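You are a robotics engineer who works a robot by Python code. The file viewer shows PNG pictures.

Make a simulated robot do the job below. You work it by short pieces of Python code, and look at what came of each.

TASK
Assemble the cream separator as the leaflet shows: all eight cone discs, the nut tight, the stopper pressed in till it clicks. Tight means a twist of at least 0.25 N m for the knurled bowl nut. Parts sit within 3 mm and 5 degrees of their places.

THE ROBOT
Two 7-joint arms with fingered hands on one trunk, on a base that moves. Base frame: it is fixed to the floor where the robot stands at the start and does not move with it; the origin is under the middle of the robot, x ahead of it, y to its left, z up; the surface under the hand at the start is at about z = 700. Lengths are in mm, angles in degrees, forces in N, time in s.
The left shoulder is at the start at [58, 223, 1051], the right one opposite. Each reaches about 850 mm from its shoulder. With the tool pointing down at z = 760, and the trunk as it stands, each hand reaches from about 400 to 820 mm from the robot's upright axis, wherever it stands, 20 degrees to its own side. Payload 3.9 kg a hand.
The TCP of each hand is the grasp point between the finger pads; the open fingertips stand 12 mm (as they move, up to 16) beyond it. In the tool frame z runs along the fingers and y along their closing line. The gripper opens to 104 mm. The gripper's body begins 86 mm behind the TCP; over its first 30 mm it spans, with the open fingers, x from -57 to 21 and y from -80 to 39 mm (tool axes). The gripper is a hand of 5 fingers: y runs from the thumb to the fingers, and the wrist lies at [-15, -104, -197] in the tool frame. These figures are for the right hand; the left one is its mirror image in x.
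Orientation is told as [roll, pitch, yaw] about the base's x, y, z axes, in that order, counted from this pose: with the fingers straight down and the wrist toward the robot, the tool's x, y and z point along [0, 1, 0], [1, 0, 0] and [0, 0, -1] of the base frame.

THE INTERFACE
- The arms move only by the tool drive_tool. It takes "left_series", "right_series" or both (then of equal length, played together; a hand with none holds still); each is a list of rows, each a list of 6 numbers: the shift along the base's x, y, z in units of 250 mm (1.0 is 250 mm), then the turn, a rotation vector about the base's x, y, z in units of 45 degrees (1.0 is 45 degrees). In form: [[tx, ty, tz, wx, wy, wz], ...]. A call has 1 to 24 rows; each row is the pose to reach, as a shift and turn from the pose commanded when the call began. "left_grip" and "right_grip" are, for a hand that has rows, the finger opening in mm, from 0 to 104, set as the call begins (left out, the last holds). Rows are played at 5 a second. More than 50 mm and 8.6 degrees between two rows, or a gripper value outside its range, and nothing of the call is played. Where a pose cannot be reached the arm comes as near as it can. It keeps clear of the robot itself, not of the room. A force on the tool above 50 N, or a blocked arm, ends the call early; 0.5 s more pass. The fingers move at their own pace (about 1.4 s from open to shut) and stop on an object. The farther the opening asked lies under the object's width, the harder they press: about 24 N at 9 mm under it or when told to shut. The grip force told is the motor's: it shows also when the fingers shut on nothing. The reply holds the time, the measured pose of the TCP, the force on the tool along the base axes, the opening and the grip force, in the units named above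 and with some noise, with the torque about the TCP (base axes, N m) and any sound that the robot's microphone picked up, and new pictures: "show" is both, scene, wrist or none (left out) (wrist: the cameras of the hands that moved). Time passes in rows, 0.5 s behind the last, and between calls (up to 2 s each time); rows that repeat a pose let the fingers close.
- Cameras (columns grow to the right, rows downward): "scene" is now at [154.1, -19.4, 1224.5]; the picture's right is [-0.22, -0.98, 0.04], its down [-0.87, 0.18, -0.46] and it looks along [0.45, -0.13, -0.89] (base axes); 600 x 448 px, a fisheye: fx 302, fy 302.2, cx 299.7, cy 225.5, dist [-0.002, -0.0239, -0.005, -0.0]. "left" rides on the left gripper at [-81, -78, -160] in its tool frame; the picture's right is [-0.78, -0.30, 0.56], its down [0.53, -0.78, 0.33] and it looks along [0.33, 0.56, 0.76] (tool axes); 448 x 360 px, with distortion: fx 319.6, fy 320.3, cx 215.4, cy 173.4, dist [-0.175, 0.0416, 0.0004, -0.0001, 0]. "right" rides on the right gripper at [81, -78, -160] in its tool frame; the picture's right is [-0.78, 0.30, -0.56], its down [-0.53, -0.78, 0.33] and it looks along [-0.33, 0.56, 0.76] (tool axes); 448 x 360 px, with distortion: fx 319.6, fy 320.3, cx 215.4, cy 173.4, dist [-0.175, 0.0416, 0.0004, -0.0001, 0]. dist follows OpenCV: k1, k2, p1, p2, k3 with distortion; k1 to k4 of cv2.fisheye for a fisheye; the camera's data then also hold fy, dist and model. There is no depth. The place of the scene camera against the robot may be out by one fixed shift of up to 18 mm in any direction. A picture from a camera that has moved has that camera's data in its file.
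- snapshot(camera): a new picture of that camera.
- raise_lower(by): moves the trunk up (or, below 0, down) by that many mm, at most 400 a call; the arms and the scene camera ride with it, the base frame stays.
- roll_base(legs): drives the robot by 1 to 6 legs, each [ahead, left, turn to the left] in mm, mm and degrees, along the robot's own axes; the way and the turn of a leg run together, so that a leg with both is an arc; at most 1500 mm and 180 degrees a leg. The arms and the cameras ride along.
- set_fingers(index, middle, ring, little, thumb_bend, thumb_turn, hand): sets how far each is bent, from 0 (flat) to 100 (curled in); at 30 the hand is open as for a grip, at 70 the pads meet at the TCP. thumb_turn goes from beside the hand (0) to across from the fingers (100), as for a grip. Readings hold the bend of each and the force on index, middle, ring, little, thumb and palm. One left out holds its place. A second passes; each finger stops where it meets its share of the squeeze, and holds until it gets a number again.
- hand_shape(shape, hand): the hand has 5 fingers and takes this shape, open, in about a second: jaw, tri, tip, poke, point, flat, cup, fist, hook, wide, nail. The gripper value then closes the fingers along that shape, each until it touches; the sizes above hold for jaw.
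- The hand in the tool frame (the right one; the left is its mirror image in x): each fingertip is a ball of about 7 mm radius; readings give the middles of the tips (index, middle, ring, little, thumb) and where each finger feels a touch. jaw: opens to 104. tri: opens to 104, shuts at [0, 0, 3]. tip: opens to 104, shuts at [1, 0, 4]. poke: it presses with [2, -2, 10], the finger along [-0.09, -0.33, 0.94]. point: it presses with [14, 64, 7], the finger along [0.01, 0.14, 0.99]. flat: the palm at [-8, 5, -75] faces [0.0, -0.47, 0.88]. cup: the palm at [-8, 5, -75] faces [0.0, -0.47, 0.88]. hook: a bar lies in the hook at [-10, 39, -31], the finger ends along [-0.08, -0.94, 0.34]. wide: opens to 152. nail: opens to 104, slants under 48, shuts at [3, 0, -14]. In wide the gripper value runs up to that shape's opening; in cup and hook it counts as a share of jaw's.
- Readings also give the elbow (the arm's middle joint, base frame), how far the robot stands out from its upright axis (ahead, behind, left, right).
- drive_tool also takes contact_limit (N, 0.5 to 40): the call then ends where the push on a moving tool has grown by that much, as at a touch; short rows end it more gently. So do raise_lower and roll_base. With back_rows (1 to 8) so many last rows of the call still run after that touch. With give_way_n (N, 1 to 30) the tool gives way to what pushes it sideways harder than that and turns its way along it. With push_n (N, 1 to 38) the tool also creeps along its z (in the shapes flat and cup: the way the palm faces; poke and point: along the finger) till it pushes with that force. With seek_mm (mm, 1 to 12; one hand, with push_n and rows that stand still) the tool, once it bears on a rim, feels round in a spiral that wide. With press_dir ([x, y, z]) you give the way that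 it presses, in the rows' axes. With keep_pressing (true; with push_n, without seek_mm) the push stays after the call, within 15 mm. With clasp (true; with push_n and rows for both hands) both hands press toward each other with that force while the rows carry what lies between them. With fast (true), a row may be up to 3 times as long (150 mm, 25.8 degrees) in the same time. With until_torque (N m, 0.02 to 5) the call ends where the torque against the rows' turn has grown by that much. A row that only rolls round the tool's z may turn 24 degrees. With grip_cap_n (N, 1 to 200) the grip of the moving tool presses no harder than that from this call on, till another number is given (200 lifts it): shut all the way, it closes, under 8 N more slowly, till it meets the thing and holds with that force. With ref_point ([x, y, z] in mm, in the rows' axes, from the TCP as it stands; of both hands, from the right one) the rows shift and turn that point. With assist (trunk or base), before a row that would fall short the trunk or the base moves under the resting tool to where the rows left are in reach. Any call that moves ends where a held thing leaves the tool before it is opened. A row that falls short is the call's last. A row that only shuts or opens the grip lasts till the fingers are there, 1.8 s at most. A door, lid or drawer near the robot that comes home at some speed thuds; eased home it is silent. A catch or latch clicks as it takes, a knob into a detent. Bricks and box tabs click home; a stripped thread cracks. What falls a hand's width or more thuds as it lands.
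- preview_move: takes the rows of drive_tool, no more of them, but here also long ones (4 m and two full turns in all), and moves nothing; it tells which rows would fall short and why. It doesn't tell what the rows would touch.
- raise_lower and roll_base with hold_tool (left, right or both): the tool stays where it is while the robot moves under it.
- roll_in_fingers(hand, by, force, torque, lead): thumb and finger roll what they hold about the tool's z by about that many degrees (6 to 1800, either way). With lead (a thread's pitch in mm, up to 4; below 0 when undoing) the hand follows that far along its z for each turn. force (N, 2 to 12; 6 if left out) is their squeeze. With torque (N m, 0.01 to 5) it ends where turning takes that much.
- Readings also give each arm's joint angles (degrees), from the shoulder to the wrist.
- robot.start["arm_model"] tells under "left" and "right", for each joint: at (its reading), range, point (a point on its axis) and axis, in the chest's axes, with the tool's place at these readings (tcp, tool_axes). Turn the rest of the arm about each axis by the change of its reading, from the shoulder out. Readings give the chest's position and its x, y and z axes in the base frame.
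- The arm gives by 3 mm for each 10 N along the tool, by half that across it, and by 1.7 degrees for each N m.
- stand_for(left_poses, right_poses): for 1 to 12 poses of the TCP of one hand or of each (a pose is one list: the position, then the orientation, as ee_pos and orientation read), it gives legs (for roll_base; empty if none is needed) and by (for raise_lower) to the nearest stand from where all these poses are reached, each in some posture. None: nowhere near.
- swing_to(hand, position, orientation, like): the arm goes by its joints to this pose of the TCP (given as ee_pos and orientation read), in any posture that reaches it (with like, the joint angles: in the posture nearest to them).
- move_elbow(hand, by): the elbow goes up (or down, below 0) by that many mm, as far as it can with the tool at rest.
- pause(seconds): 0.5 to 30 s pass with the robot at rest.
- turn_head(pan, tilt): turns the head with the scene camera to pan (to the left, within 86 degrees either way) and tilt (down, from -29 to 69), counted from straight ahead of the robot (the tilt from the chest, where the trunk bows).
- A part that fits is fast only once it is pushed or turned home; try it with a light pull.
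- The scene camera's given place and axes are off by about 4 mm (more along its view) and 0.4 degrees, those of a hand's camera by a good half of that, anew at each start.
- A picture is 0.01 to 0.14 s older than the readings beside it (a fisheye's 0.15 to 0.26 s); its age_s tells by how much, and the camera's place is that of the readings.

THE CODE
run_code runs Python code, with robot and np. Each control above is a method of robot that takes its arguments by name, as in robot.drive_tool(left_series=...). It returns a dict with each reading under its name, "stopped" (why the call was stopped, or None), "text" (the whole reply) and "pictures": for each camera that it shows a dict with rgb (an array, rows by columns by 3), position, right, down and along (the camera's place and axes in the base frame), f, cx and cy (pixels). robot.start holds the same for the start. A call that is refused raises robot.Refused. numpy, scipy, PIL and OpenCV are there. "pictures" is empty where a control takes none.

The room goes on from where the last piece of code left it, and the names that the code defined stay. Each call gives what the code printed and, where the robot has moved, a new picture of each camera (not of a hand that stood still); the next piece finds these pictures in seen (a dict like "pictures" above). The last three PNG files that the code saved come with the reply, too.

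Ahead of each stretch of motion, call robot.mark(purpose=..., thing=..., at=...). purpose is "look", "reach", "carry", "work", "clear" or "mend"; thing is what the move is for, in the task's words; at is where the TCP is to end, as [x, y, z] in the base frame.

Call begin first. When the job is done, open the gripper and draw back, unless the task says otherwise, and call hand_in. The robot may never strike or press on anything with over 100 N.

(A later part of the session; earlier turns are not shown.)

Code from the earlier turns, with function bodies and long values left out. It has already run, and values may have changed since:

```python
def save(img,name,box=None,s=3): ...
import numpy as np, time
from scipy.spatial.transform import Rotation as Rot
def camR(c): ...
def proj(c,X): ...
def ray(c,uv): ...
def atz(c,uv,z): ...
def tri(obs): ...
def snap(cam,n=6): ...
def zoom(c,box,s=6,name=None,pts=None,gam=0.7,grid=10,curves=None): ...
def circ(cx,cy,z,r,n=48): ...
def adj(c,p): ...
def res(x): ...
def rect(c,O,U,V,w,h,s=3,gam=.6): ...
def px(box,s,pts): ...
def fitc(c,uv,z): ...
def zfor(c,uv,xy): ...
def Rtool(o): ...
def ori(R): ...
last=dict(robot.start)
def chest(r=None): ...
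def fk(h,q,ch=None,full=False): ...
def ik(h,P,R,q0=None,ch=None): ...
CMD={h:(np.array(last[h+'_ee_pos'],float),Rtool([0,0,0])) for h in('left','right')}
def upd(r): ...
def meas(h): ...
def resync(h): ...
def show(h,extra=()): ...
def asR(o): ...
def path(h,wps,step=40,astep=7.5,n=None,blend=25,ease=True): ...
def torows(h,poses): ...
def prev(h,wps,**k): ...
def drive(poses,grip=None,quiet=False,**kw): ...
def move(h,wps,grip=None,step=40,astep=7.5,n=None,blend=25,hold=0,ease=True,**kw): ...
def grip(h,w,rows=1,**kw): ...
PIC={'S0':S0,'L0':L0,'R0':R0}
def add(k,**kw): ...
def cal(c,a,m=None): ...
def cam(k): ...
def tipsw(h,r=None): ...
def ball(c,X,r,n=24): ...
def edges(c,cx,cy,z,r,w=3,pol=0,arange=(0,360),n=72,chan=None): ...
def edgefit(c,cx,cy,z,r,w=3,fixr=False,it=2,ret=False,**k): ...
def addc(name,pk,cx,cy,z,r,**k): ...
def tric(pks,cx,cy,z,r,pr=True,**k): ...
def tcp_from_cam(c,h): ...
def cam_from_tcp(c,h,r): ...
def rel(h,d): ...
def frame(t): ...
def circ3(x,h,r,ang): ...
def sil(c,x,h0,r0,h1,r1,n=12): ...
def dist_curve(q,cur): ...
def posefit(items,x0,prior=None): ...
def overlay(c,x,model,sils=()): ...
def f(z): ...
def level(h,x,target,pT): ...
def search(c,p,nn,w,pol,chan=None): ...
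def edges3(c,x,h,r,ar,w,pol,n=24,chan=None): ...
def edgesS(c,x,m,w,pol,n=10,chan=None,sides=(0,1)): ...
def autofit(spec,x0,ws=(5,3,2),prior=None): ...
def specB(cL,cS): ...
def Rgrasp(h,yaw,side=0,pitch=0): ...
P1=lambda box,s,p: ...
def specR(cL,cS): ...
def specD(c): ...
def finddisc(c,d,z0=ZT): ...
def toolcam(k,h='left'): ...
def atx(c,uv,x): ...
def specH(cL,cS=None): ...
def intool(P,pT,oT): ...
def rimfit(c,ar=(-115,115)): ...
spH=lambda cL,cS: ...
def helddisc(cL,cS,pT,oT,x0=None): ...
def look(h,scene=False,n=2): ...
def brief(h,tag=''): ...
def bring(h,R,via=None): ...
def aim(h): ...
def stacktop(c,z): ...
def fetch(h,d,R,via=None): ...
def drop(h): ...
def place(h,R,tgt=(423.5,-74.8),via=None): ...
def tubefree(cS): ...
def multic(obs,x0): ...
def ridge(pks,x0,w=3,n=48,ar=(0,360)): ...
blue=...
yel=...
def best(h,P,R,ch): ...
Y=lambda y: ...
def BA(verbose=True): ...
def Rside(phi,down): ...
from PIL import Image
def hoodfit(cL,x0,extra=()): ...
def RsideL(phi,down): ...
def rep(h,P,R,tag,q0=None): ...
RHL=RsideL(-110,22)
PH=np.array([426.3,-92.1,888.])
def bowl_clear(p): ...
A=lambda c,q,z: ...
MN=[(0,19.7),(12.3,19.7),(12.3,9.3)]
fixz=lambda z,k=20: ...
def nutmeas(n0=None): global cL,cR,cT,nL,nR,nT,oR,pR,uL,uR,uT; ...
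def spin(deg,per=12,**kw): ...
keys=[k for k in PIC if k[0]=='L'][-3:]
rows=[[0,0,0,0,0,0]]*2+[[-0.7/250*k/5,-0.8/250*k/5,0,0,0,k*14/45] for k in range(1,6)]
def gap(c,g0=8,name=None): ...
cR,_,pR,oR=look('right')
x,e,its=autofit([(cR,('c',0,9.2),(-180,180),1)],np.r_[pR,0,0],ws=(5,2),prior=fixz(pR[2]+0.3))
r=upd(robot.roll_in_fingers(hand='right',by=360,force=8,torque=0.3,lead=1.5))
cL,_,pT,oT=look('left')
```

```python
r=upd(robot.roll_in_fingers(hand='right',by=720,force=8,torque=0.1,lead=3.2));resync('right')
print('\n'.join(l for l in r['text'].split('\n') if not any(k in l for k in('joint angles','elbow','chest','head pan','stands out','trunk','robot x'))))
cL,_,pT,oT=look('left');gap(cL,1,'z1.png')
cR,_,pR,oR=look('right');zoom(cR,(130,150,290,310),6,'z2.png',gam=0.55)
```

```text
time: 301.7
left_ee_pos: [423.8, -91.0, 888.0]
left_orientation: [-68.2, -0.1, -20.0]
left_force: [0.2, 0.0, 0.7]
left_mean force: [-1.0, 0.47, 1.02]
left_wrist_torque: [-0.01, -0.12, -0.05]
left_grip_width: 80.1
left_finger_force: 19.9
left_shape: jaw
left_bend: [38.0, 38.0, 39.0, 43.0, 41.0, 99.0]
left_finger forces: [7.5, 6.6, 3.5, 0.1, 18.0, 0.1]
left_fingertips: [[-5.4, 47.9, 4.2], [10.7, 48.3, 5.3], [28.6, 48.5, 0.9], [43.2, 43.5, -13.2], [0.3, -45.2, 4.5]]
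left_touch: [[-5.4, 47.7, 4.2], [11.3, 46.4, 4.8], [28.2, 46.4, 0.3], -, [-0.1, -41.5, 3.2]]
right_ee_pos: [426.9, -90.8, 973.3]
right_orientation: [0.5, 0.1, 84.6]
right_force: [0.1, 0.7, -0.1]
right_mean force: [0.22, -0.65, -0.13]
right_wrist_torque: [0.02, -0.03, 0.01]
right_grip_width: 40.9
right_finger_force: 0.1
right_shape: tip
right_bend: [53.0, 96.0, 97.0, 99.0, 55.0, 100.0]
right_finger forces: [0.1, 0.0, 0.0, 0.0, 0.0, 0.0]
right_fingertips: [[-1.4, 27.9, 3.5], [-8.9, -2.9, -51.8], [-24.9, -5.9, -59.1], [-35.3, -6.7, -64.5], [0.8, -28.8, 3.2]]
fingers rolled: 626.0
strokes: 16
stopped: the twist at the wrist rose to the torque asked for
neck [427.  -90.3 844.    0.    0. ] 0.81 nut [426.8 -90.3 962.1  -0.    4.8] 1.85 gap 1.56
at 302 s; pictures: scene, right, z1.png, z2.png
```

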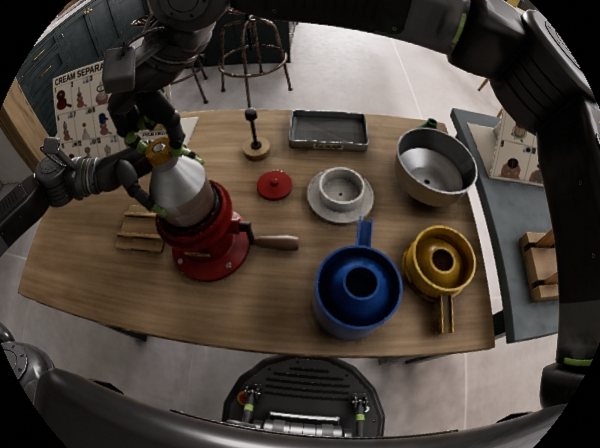

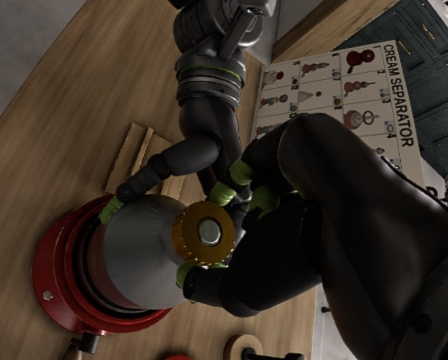

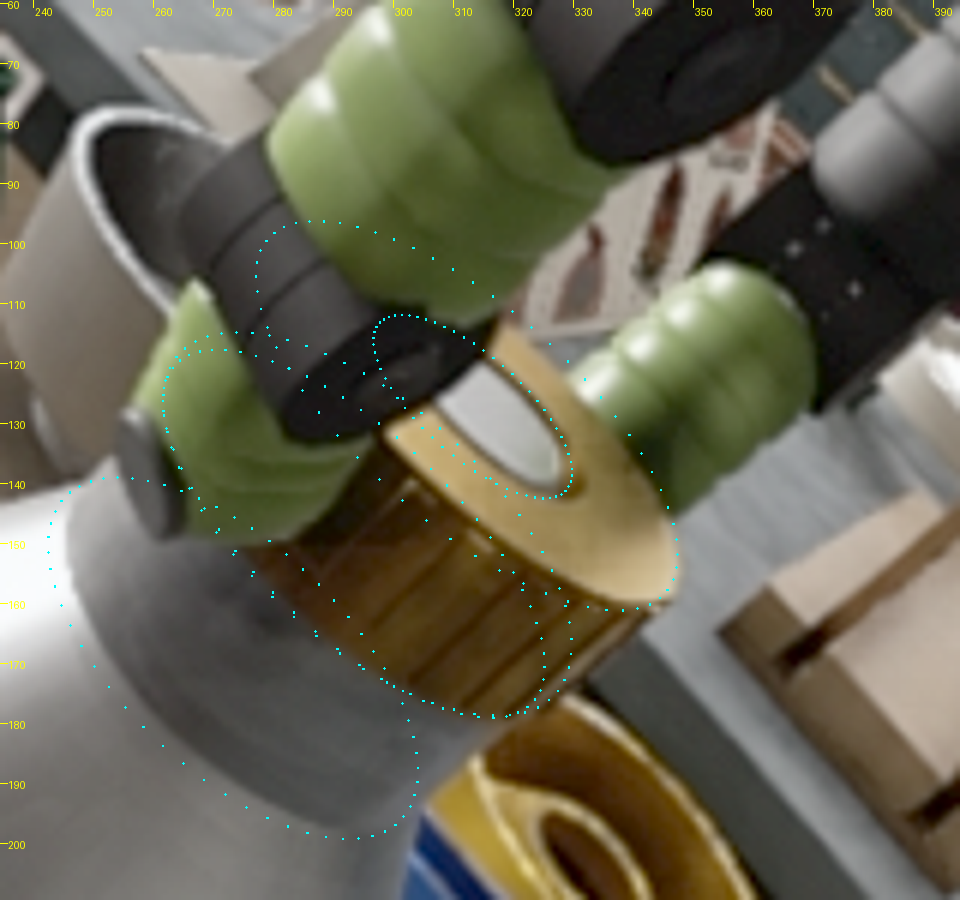

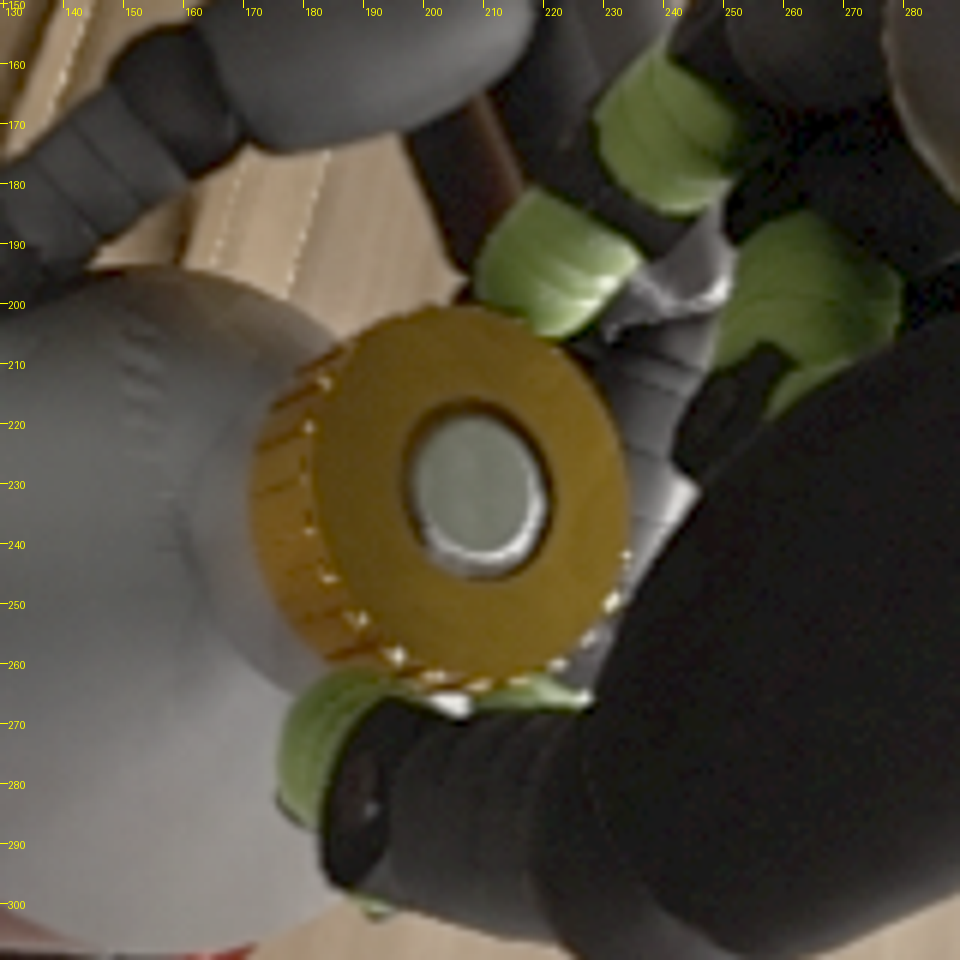

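```python
r=upd(robot.drive_tool(right_series=[[0,0,0,0,0,0]],right_grip=0,grip_cap_n=200));brief('right');print(last['right_touch'],last['right_wrist_torque'],last['left_wrist_torque'],last['right_finger_force'])
cR0,_,pR,oR=look('right');cL0,_,_,_=look('left')
r=spin(-60,per=3,until_torque=0.33)
print('\n'.join(l for l in r['text'].split('\n') if not any(k in l for k in('joint angles','elbow','chest','head pan','stands out','trunk','robot x'))))
cL,_,pT,oT=look('left');zoom(cL,(235,60,395,210),6,'z1.png',gam=0.6)
cR,_,pR,oR=look('right');zoom(cR,(130,150,290,310),6,'z2.png',gam=0.55);zoom(cR0,(130,150,290,310),6,'z3.png',gam=0.55)
```

```text
t 303.0 [426.4, -90.7, 973.1] F [-1.6, -0.1, 0.3] w 28.1 ff [22.4, 0.0, 0.0, 0.0, 22.5, 0.0]  
[[-0.2, 17.6, 4.2], None, None, None, [0.4, -18.3, 2.8]] [0.01, 0.0, 0.02] [-0.07, -0.15, -0.03] 24.1
t 306.2 pos [425.6, -88.1, 972.5] ori [0.3, 0.3, 66.4] F [-1.7, -0.6, -0.2] T [0.01, 0.06, 0.44] w 27.3 [25.8, 0.0, 0.1, 0.0, 26.4, 0.0] | L F [1.4, 1.1, 1.3] T [-0.03, -0.1, -0.37] stopped in row 8 (right hand): the torque grew by the amount asked; the commanded pose is now the measured one
time: 306.2
left_ee_pos: [423.5, -90.8, 887.9]
left_orientation: [-68.2, -0.3, -21.0]
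left_force: [1.4, 1.1, 1.3]
left_wrist_torque: [-0.03, -0.1, -0.37]
left_grip_width: 80.0
left_finger_force: 20.3
left_shape: jaw
left_bend: [38.0, 38.0, 39.0, 43.0, 42.0, 99.0]
left_finger forces: [7.7, 6.9, 3.6, 0.4, 17.1, 0.1]
left_fingertips: [[-5.3, 49.1, 4.1], [10.7, 48.3, 5.3], [28.6, 48.5, 0.9], [43.2, 43.5, -13.2], [0.0, -43.3, 4.1]]
left_touch: [[-5.9, 47.4, 4.2], [10.7, 47.0, 4.4], [28.5, 45.3, -0.1], [41.9, 38.3, -12.0], [-0.3, -41.4, 3.0]]
right_ee_pos: [425.6, -88.1, 972.5]
right_orientation: [0.3, 0.3, 66.4]
right_force: [-1.7, -0.6, -0.2]
right_wrist_torque: [0.01, 0.06, 0.44]
right_grip_width: 27.3
right_finger_force: 24.2
right_shape: tip
right_bend: [58.0, 100.0, 100.0, 100.0, 58.0, 100.0]
right_finger forces: [25.8, 0.0, 0.1, 0.0, 26.4, 0.0]
right_fingertips: [[0.0, 21.9, 4.6], [-8.8, -3.2, -59.6], [-24.7, -3.5, -65.3], [-37.3, -5.8, -69.9], [-2.8, -23.5, 2.7]]
right_touch: [[-1.2, 18.3, 3.4], -, -, -, [0.6, -19.5, 2.5]]
right joints allow a turn about the tool's z of: [50.0, -80.0]
stopped in row 8 (right hand): the torque grew by the amount asked; the commanded pose is now the measured one
at 306 s; pictures: scene, right, z1.png, z2.png, z3.png
```

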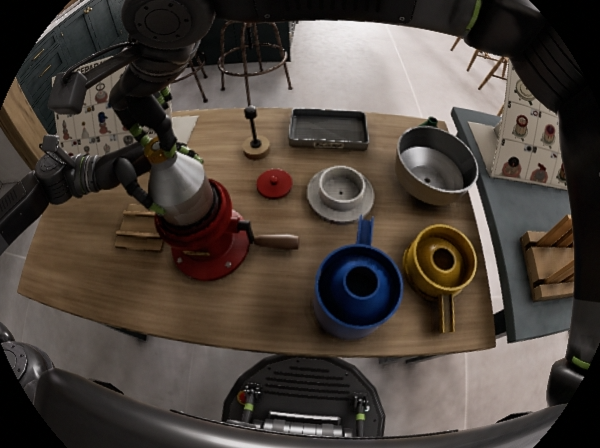

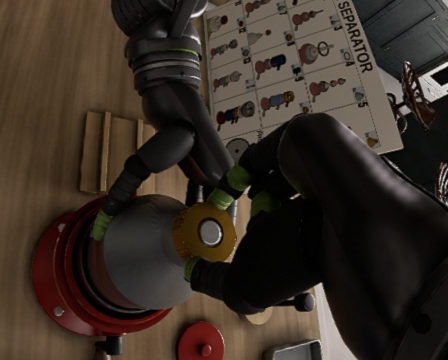

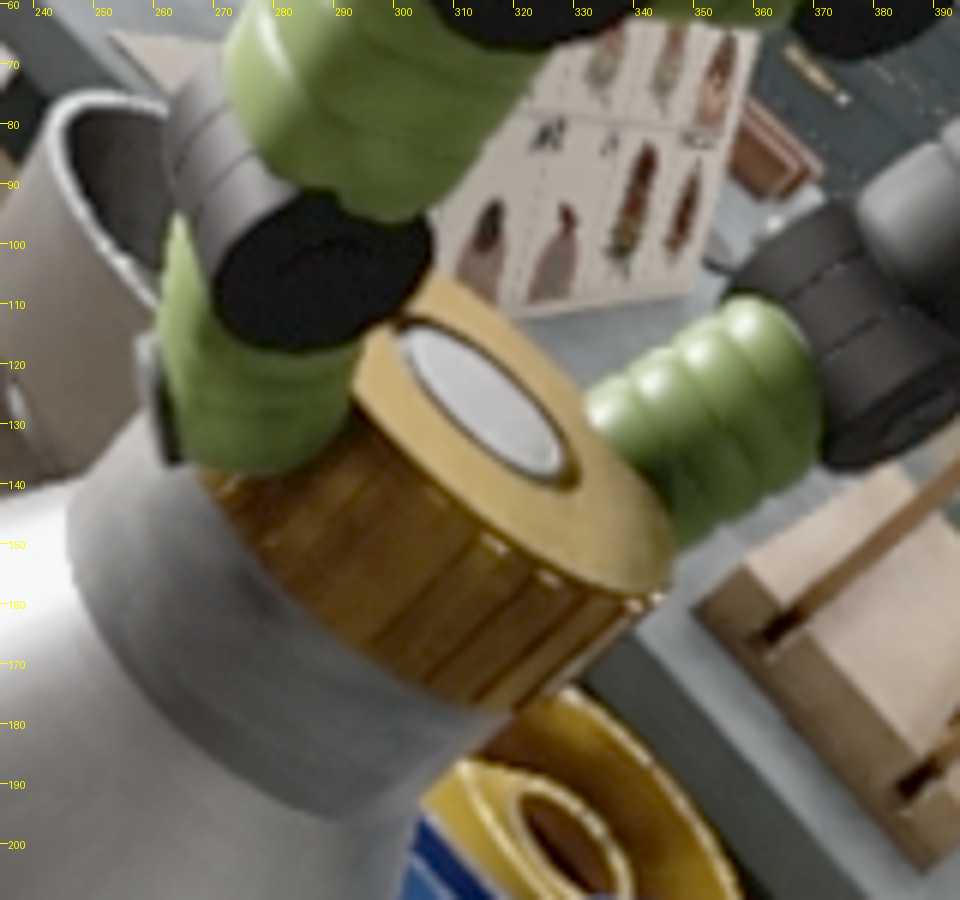

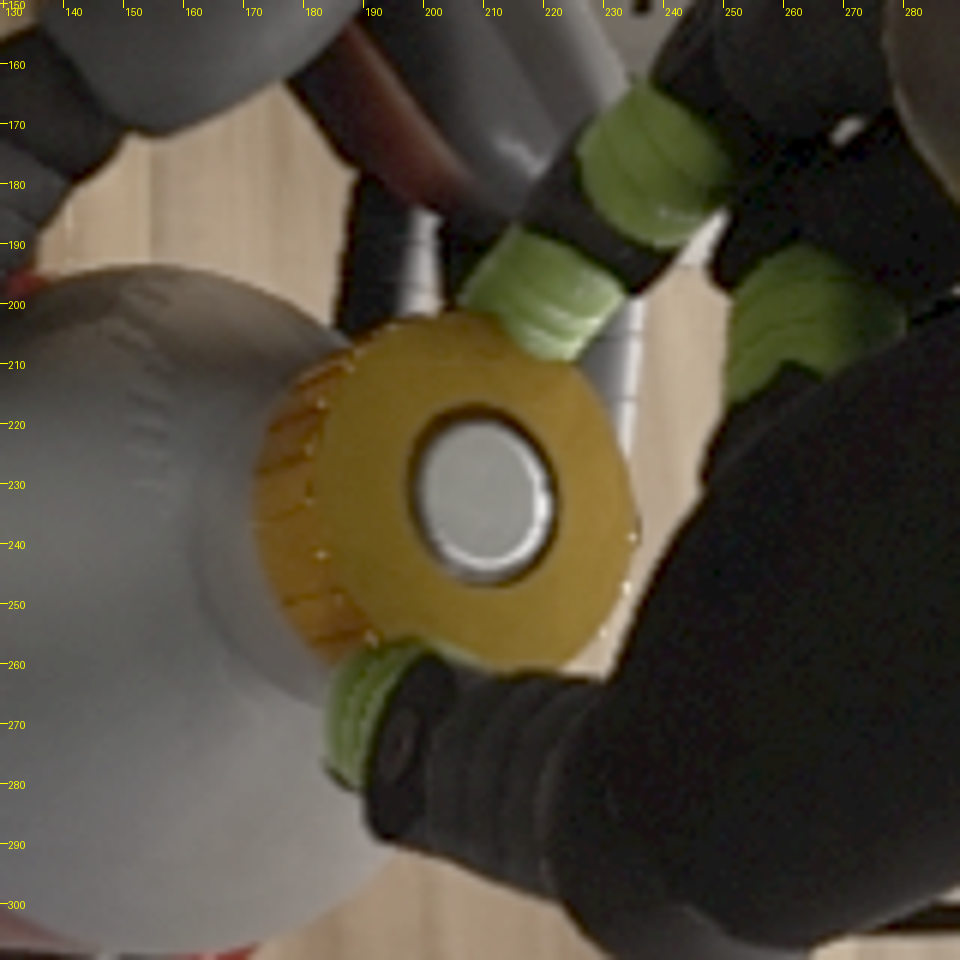

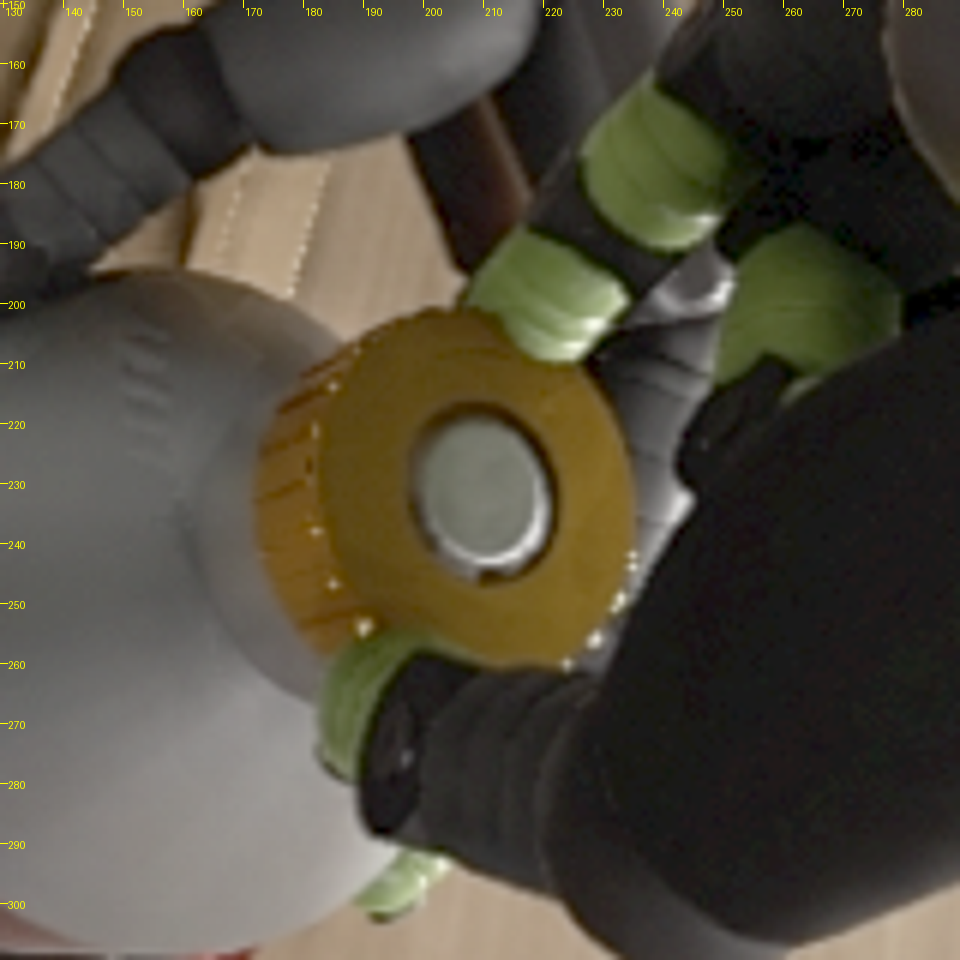

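```python
for yw in(105,120,135):
    for z in(790,880): rep('right',[331,-370.5,z],Y(yw),f'blue pick {yw} {z}')
for yw in(24,39,54):
    for z in(915,1090): rep('right',[426,-90,z],Y(yw),f'blue place {yw} {z}')
for yw in(-40,45):
    rep('right',[414.5,-540,742],Y(yw),f'yel pick {yw}')
    for z in(970,1060): rep('right',[426,-90,z],Y(yw+90),f'yel place {yw+90} {z}')
PIC['T60']=snap('scene',4);cT=cam('T60')
zoom(cT,(205,205,310,265),10,'z1.png',gam=0.6)
ks=[k for k in PIC if k[0] in 'LR'][-45:];print(ks)
hp=np.array([[440,-180,790],[440,-270,790]])
for k in ks:
    c=cam(k);q=proj(c,hp)
    if (q[:,0]>5).all() and (q[:,0]<443).all() and (q[:,1]>5).all() and (q[:,1]<355).all(): print(k,q.round().tolist(),c['position'].round())
```

```text
blue pick 105 790 err 0.0 margin 12 [ 73.9  47.  -74.  132.3  89.7 -64.9 -25.5] elbow [ 311. -761.  946.] wrist [ 373. -467.  987.]
blue pick 105 880 err 0.0 margin 11 [ 84.9  45.4 -65.9 133.1 103.2 -71.6 -19.3] elbow [ 332. -755.  990.] wrist [ 373. -467. 1077.]
blue pick 120 790 err 0.0 margin 17 [ 76.1  43.5 -75.2 126.9  99.1 -70.  -42.3] elbow [ 327. -746.  949.] wrist [ 396. -453.  987.]
blue pick 120 880 err 0.0 margin 16 [ 86.8  42.2 -68.3 127.7 111.5 -75.5 -35.9] elbow [ 345. -741.  995.] wrist [ 396. -453. 1077.]
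blue pick 135 790 err 0.0 margin 22 [ 79.5  39.3 -78.3 121.9 106.4 -75.4 -56.9] elbow [ 345. -727.  957.] wrist [ 415. -434.  987.]
blue pick 135 880 err 0.0 margin 21 [ 90.1  38.4 -72.2 122.6 118.4 -80.1 -50.9] elbow [ 360. -723. 1006.] wrist [ 415. -434. 1077.]
blue place 24 915 err 0.0 margin 10 [116.8 -12.6 -90.9  92.9  69.1 -80.1  86.1] elbow [ 396. -442. 1136.] wrist [ 337. -146. 1112.]
blue place 24 1090 err 0.0 margin 11 [137.3 -12.2 -81.6  76.9  91.  -84.1  70. ] elbow [ 343. -445. 1239.] wrist [ 337. -146. 1287.]
blue place 39 915 err 0.0 margin 15 [112.7  -8.5 -88.4  95.   67.9 -73.9  70.2] elbow [ 407. -466. 1116.] wrist [ 354. -167. 1112.]
blue place 39 1090 err 0.0 margin 14 [133.1  -8.9 -78.8  79.1  91.2 -78.8  55.7] elbow [ 360. -464. 1223.] wrist [ 354. -167. 1287.]
blue place 54 915 err 0.0 margin 18 [108.7  -5.3 -85.7  94.8  70.7 -67.9  51.9] elbow [ 414. -484. 1096.] wrist [ 377. -183. 1112.]
blue place 54 1090 err 0.0 margin 16 [129.   -6.9 -76.2  78.9  94.1 -74.8  39.2] elbow [ 374. -475. 1206.] wrist [ 377. -183. 1287.]
yel pick -40 err 0.0 margin 5 [  87.8   52.2 -103.5  139.1   38.8 -104.6  128.4] elbow [ 305. -782.  996.] wrist [ 325. -484.  939.]
yel place 50 970 err 0.0 margin 17 [117.2  -5.9 -83.7  92.1  78.1 -70.2  54.1] elbow [ 403. -480. 1143.] wrist [ 370. -180. 1167.]
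yel place 50 1060 err 0.0 margin 16 [127.1  -6.6 -78.5  83.3  89.8 -73.9  46.7] elbow [ 380. -476. 1196.] wrist [ 370. -180. 1257.]
yel pick 45 err 0.0 margin 12 [ 24.2  71.1 -29.8 132.4  63.6 -54.8   5.4] elbow [ 140. -842.  938.] wrist [ 351. -624.  939.]
yel place 135 970 err 0.0 margin 7 [107.5 -16.  -74.6  54.7 120.9 -86.7 -59.8] elbow [ 400. -425. 1090.] wrist [ 510. -153. 1167.]
yel place 135 1060 err 0.0 margin 3 [118.6 -20.5 -70.3  41.4 126.8 -95.3 -61.1] elbow [ 376. -401. 1147.] wrist [ 510. -153. 1257.]
['L52', 'L53', 'L54', 'Lleaf', 'R60', 'L60', 'R61', 'R62', 'R63', 'R64', 'R65', 'L66', 'L67', 'L68', 'L69', 'L70', 'R71', 'L72', 'R73', 'L74', 'R75', 'R76', 'L77', 'R78', 'R79', 'L80', 'R81', 'L82', 'R83', 'L84', 'R85', 'L86', 'R87', 'L88', 'R89', 'L90', 'L91', 'R92', 'L93', 'L94', 'R95', 'R96', 'L97', 'L98', 'R99']
L53 [[282.0, 184.0], [265.0, 128.0]] [ 333.  -12. 1147.]
L54 [[282.0, 184.0], [265.0, 127.0]] [ 333.  -11. 1147.]
L69 [[318.0, 216.0], [301.0, 166.0]] [ 335.  -28. 1262.]
L70 [[318.0, 216.0], [301.0, 166.0]] [ 335.  -28. 1262.]
L72 [[286.0, 194.0], [269.0, 135.0]] [ 334.  -25. 1146.]
L74 [[276.0, 187.0], [259.0, 126.0]] [ 334.  -25. 1115.]
L77 [[258.0, 254.0], [293.0, 232.0]] [ 420.  125. 1055.]
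L80 [[258.0, 254.0], [293.0, 232.0]] [ 420.  125. 1056.]
L82 [[218.0, 240.0], [266.0, 217.0]] [ 390.   46. 1021.]
L84 [[218.0, 240.0], [266.0, 217.0]] [ 390.   46. 1021.]
L86 [[219.0, 240.0], [267.0, 217.0]] [ 390.   46. 1021.]
L88 [[218.0, 241.0], [267.0, 217.0]] [ 390.   46. 1021.]
R89 [[178.0, 307.0], [229.0, 350.0]] [ 330.  -32. 1140.]
L90 [[217.0, 241.0], [265.0, 218.0]] [ 390.   46. 1022.]
L91 [[217.0, 241.0], [265.0, 218.0]] [ 390.   45. 1022.]
L93 [[217.0, 242.0], [265.0, 218.0]] [ 390.   46. 1022.]
L94 [[217.0, 242.0], [265.0, 218.0]] [ 390.   46. 1022.]
L97 [[217.0, 242.0], [265.0, 218.0]] [ 390.   46. 1022.]
L98 [[215.0, 241.0], [263.0, 216.0]] [ 392.   47. 1022.]
at 306 s; pictures: z1.png
```

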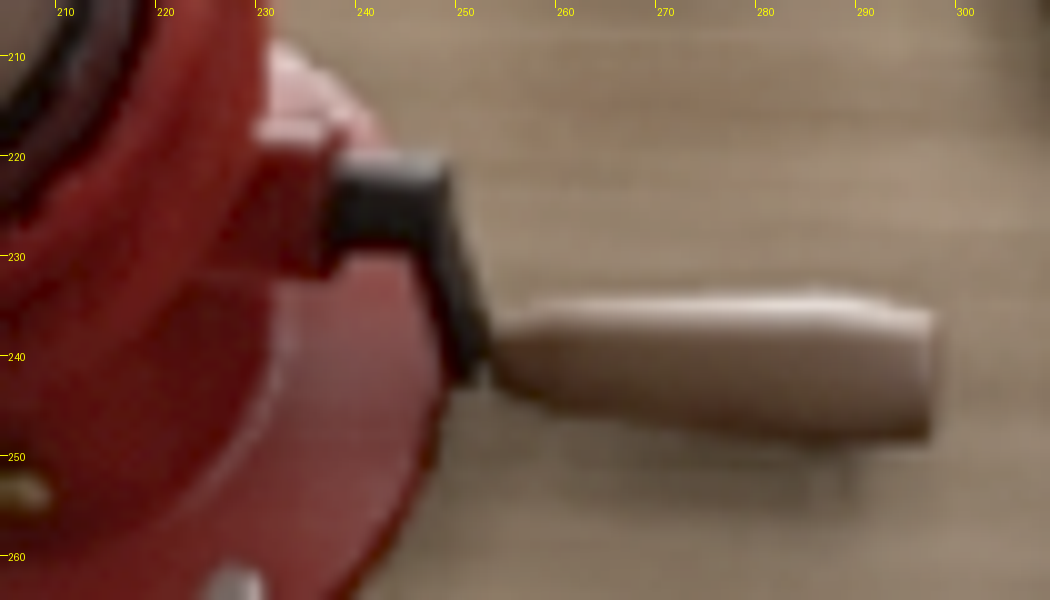

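```python
for z in(715,725,735):
    a,b=A(cT,(255,240),z),A(cT,(297.5,242),z);print(z,a,b,np.degrees(np.arctan2(*(b-a)[1::-1])).round(1),'from axis',np.degrees(np.arctan2(b[1]+91.7,b[0]-424)).round(1))
for z in(770,780,790):
    a=A(cT,(245,224.5),z);print(z,a)
zoom(cam('L74'),(260,125,340,215),9,'z1.png',gam=0.6);zoom(cam('R89'),(130,290,240,360),9,'z2.png',gam=0.6)
zoom(cam('L69'),(290,160,360,240),10,'z3.png',gam=0.6)
```

```text
715 [ 432.9 -184.5  715. ] [ 437.  -265.2  715. ] -87.1 from axis -85.7
725 [ 428.  -186.8  725. ] [ 432. -266.  725.] -87.1 from axis -87.4
735 [ 423.1 -189.2  735. ] [ 427.  -266.7  735. ] -87.1 from axis -89.0
770 [ 434.1 -174.3  770. ]
780 [ 428.5 -177.2  780. ]
790 [ 423.  -180.1  790. ]
at 306 s; pictures: z1.png, z2.png, z3.png
```

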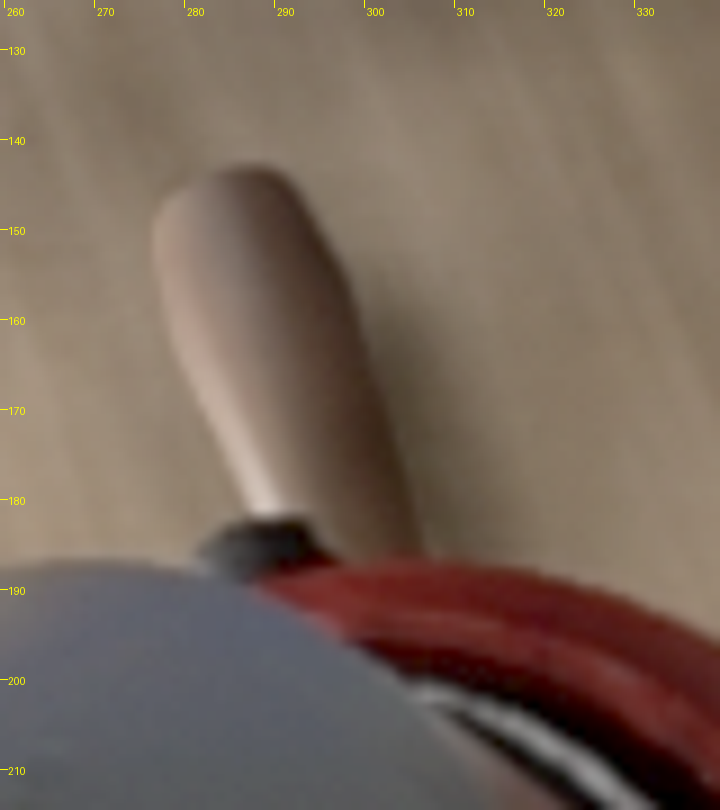

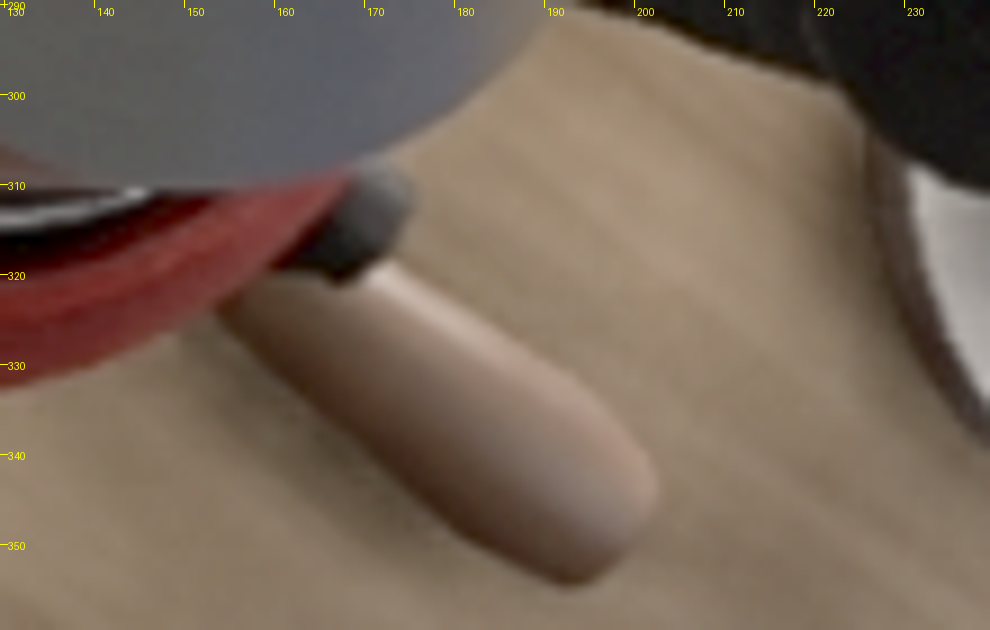

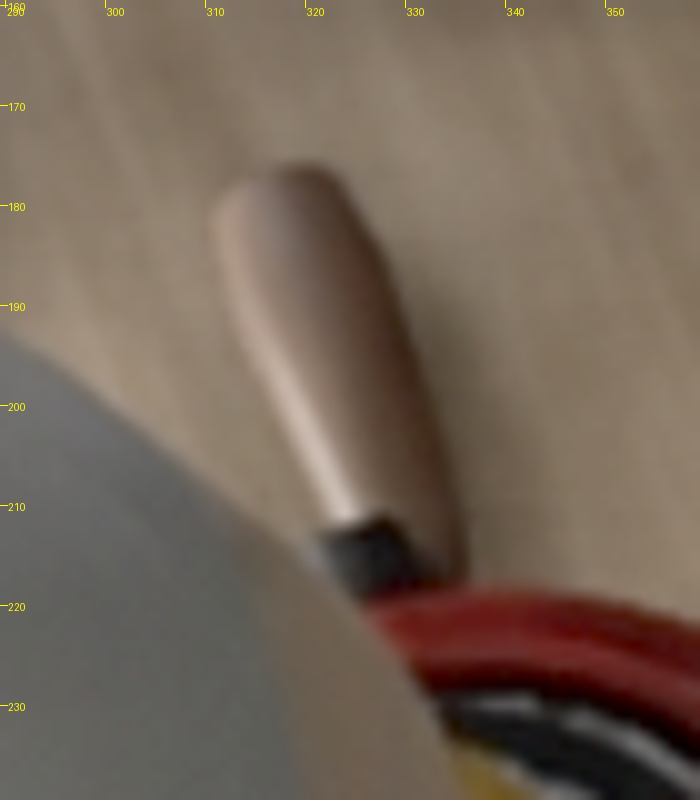

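```python
robot.mark(purpose='reach',thing='blue spout',at=[331,-370.5,792])
resync('left');resync('right')
pl=CMD['left'][0];pr=CMD['right'][0]
PWL=PH-175*RHL[:,2]
psl=[CMD['left']]*3+path('left',[(PWL,RHL)],n=8)
psr=[CMD['right']]*3+path('right',[(pr+[0,0,36],None),([402,-185,1005],Y(85)),([335,-360,915],Y(124)),([331,-370.5,872],Y(125))],n=15,blend=25)
psl+=[psl[-1]]*(len(psr)-len(psl))
r=robot.preview_move(left_series=torows('left',psl),right_series=torows('right',psr));print(r['text'][:700])
print([ (round(np.linalg.norm(b[0]-a[0])),round(np.degrees(Rot.from_matrix(b[1]@a[1].T).magnitude()))) for a,b in zip(psr[:-1],psr[1:])])
if 'every row is in reach' in r['text']:
    r=drive({'left':psl,'right':psr},{'left':104,'right':104},quiet=True);brief('left');brief('right')
    upd(robot.hand_shape(shape='wide',hand='right'));brief('right');print(last['right_fingertips'])
    cR,_,pR,oR=look('right');cL,_,pT,oT=look('left');print(pR,oR,pT)
    print(blue,yel)
```

```text
every row is in reach
left fingertips at the last pose, as now bent (base frame): [[527.0, 39.0, 958.0], [528.0, 44.0, 942.0], [531.0, 54.0, 928.0], [533.0, 73.0, 919.0], [441.0, 71.0, 953.0]]
right fingertips at the last pose, as now bent (base frame): [[319.0, -354.0, 869.0], [340.0, -371.0, 932.0], [355.0, -362.0, 938.0], [365.0, -356.0, 943.0], [347.0, -391.0, 870.0]]
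[(0, 0), (0, 0), (14, 0), (20, 1), (24, 5), (28, 5), (28, 5), (27, 5), (28, 5), (28, 5), (28, 5), (28, 5), (28, 5), (28, 5), (26, 5), (26, 1), (14, 0)]
 t 315.1 [482.4, 60.8, 953.5] F [-0.4, 0.6, 0.0] w 95.9 ff [0.0, 0.1, 0.1, 0.1, 0.1, 0.0]  
 t 315.1 [330.7, -372.3, 873.1] F [-1.0, -0.6, 0.4] w 97.6 ff [0.0, 0.0, 0.1, 0.0, 0.1, 0.0]  
 t 316.0 [330.6, -372.2, 873.2] F [-0.3, 0.4, -0.3] w 149.3 ff [0.0, 0.0, 0.1, 0.0, 0.1, 0.1]  
[[6.3, 82.7, -14.8], [-11.0, 81.3, -10.9], [-28.6, 77.5, -14.3], [-46.4, 70.3, -29.9], [-1.2, -82.6, -14.1]]
[ 332.5 -370.8  872.7] [ -0.   -0.3 124.4] [483.4  61.6 953.1]
[ 331.5 -371.5  810.9   63.1] [ 414.7 -541.7  757.3   63.8]
at 317 s; pictures: scene, right, left
```

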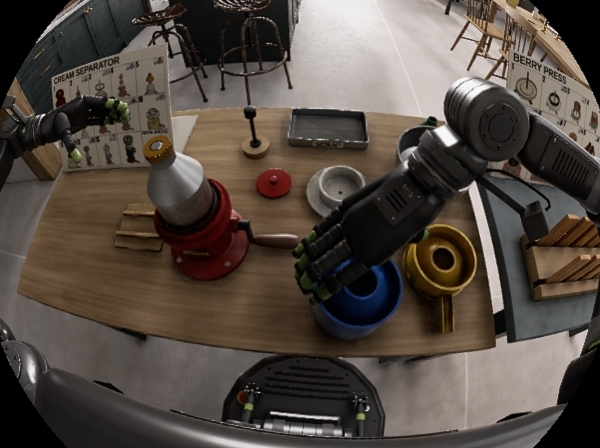

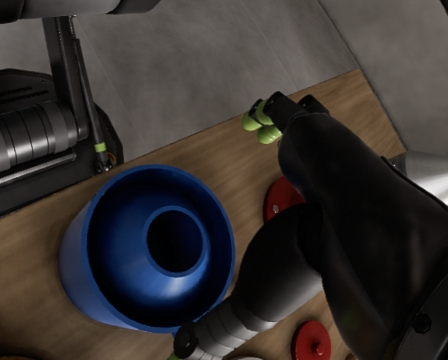

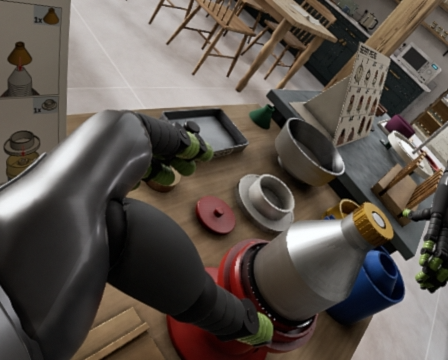

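```python
xb,e,its=autofit([(cR,('c',112,65),(100,260),0),(cR,('c',112,61.3),(-180,180),0),(cR,('c',127,22.5),(-180,180),0),(cR,('c',0,65),(-60,60),0)],np.r_[331.5,-371,699,0,0],ws=(5,3,2),prior=fixz(699,5));print(xb,e)
for c_,m,q in its:
    P=np.array([A(cR,p_,xb[2]+m[1]) for p_ in q]);print(m,np.hypot(*(P[:,:2]-xb[:2]).T).mean().round(2),np.hypot(*(P[:,:2]-xb[:2]).T).std().round(2))
zoom(cR,(50,150,250,360),5,'z1.png',gam=0.5,curves=overlay(cR,xb,[(112,65),(112,61.3),(127,22.5),(0,65)]))
cT0=cam('T60');zoom(cT0,(305,205,415,345),7,'z2.png',gam=0.5,curves=overlay(cT0,np.r_[329.5,-371,699,0,0],[(112,65),(112,61.3),(127,22.5),(0,65)]))
print(xb[:2]-pR[:2],CMD['right'][0],last['right_ee_pos'])
```

```text
[ 331.5 -367.1  698.5   -0.    -0. ] 0.612221266403555
('c', 112, 65) 64.96 0.23
('c', 112, 61.3) 61.04 0.18
('c', 127, 22.5) 22.79 0.45
('c', 0, 65) 64.58 0.61
[-1.   3.7] [ 331.  -370.5  872. ] [330.6, -372.2, 873.2]
at 317 s; pictures: z1.png, z2.png
```

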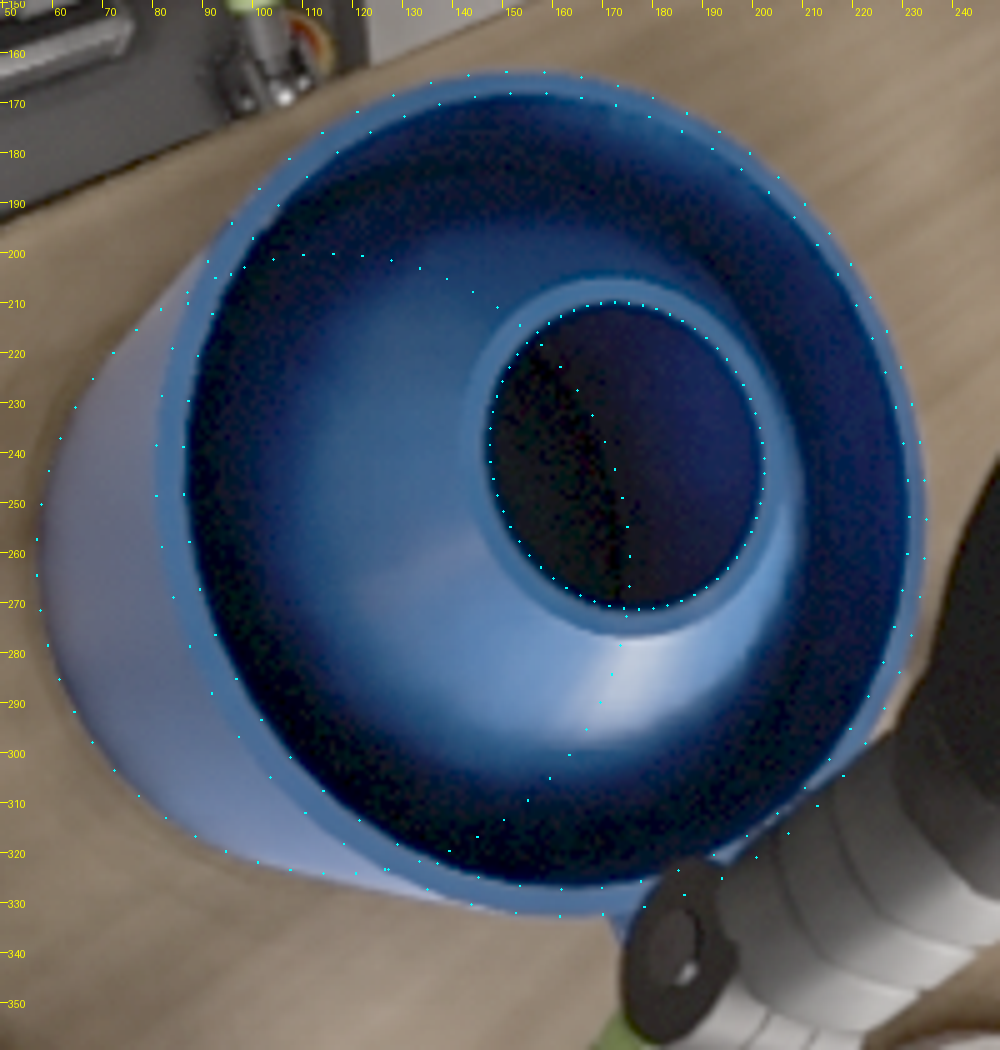

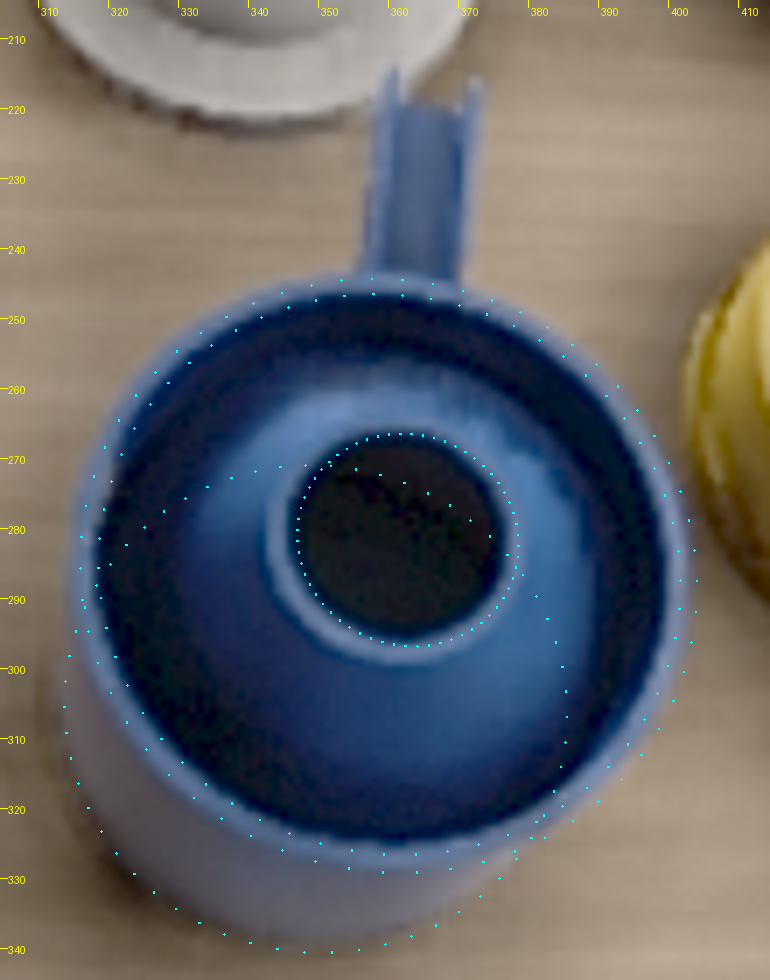

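```python
xbT,e,its=autofit([(cT0,('c',112,65),(100,260),0),(cT0,('c',112,61),(-180,180),0),(cT0,('c',127,22.7),(-180,180),0)],np.r_[331,-370,699,0,0],ws=(4,3,2),prior=fixz(699,5));print(xbT,e)
for z in(775,785,795):
    P=np.array([A(cT0,q,z) for q in[(366.7,215),(366,220),(363,243)]]);print(z,np.degrees(np.arctan2(P[:,1]-xbT[1],P[:,0]-xbT[0])),np.hypot(*(P[:,:2]-xbT[:2]).T))
p=CMD['right'][0];tg=np.array([p[0]-0.8,p[1]+2.9,793.])
r=move('right',[([tg[0],tg[1],845],None),([tg[0],tg[1],828],None)],grip=152,n=3,quiet=True,ease=False);brief('right')
r=move('right',[(tg,None)],n=3,ease=False,contact_limit=3,quiet=True);brief('right')
cR,_,pR,oR=look('right')
xb,e,its=autofit([(cR,('c',112,65),(-70,70),0),(cR,('c',112,61),(-70,70),0),(cR,('c',127,22.7),(-180,180),0)],np.r_[331.5,-367.5,698.5,0,0],ws=(5,3,2),prior=fixz(699,5));print(xb,e,xb[:3]-pR)
if not r['stopped'] and np.linalg.norm(xb[:2]-pR[:2])<4:
    r=grip('right',0,grip_cap_n=16,quiet=True);brief('right','grip');print(last['right_touch'],last['right_fingertips'])
```

```text
[ 330.4 -369.   699.     0.     0. ] 0.26066496869434697
775 [-6.5 -6.4 -6.4] [142.  131.5  85.9]
785 [-6.  -5.9 -5.6] [135.4 125.2  80.6]
795 [-5.5 -5.4 -4.7] [128.9 118.9  75.3]
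 t 319.5 [331.1, -370.2, 828.9] F [0.4, 0.6, 0.7] w 151.7 ff [0.0, 0.0, 0.1, 0.1, 0.0, 0.0]  
 t 321.4 [330.6, -368.4, 794.1] F [-0.1, -0.3, 0.6] w 151.7 ff [0.0, 0.1, 0.1, 0.0, 0.0, 0.0]  
[ 330.2 -367.7  698.8    0.     0. ] 0.5662081329315751 [ -0.2   0.4 -95. ]
grip t 324.0 [330.0, -369.2, 794.6] F [-0.8, 1.5, 2.4] w 134.7 ff [4.0, 1.7, 0.2, 0.1, 4.7, 0.1]  
[[5.0, 62.7, -16.2], [-9.9, 60.2, -1.7], None, None, [-1.4, -65.3, -16.2]] [[5.9, 69.9, -3.6], [-10.7, 67.0, -0.5], [-27.1, 64.2, -1.2], [-42.6, 60.4, -21.6], [1.2, -80.7, -10.6]]
at 324 s; pictures: scene, right
```

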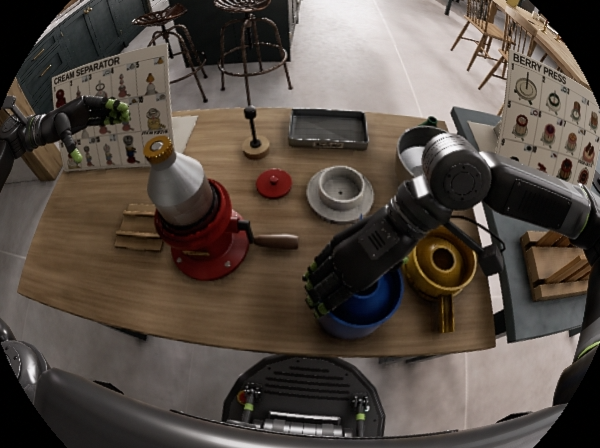

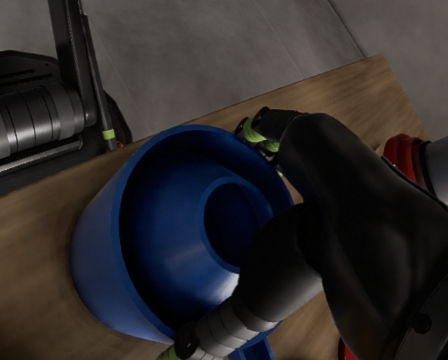

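```python
upd(robot.pause(seconds=0.8));brief('right');print(last['right_touch'],last['right_fingertips'],last['right_bend'],last['right_mean force'],last['right_finger_force'],last['right_wrist_torque'])
cR,_,pR,oR=look('right');zoom(cR,(120,260,320,360),5,'z1.png',gam=0.45);zoom(cR,(200,80,320,220),6,'z2.png',gam=0.45)
cL,_,pT,oT=look('left');zoom(cL,(320,190,448,340),6,'z3.png',gam=0.5)
```

```text
t 326.9 [329.8, -369.1, 796.2] F [0.5, 0.7, 4.5] w 122.8 ff [15.8, 9.9, 5.4, 0.0, 30.4, 0.1]  
[[6.3, 64.6, -15.1], [-10.0, 63.8, -0.1], [-25.3, 59.6, -5.3], None, [1.0, -64.2, -15.7]] [[5.9, 69.9, -3.6], [-11.1, 67.3, -0.2], [-26.0, 63.0, -1.8], [-43.0, 57.5, -19.6], [1.4, -70.7, -4.9]] [24.0, 26.0, 28.0, 29.0, 0.0, 100.0] [0.27, 0.21, 4.11] 15.8 [0.07, -0.03, -0.01]
at 328 s; pictures: scene, right, z1.png, z2.png, z3.png
```

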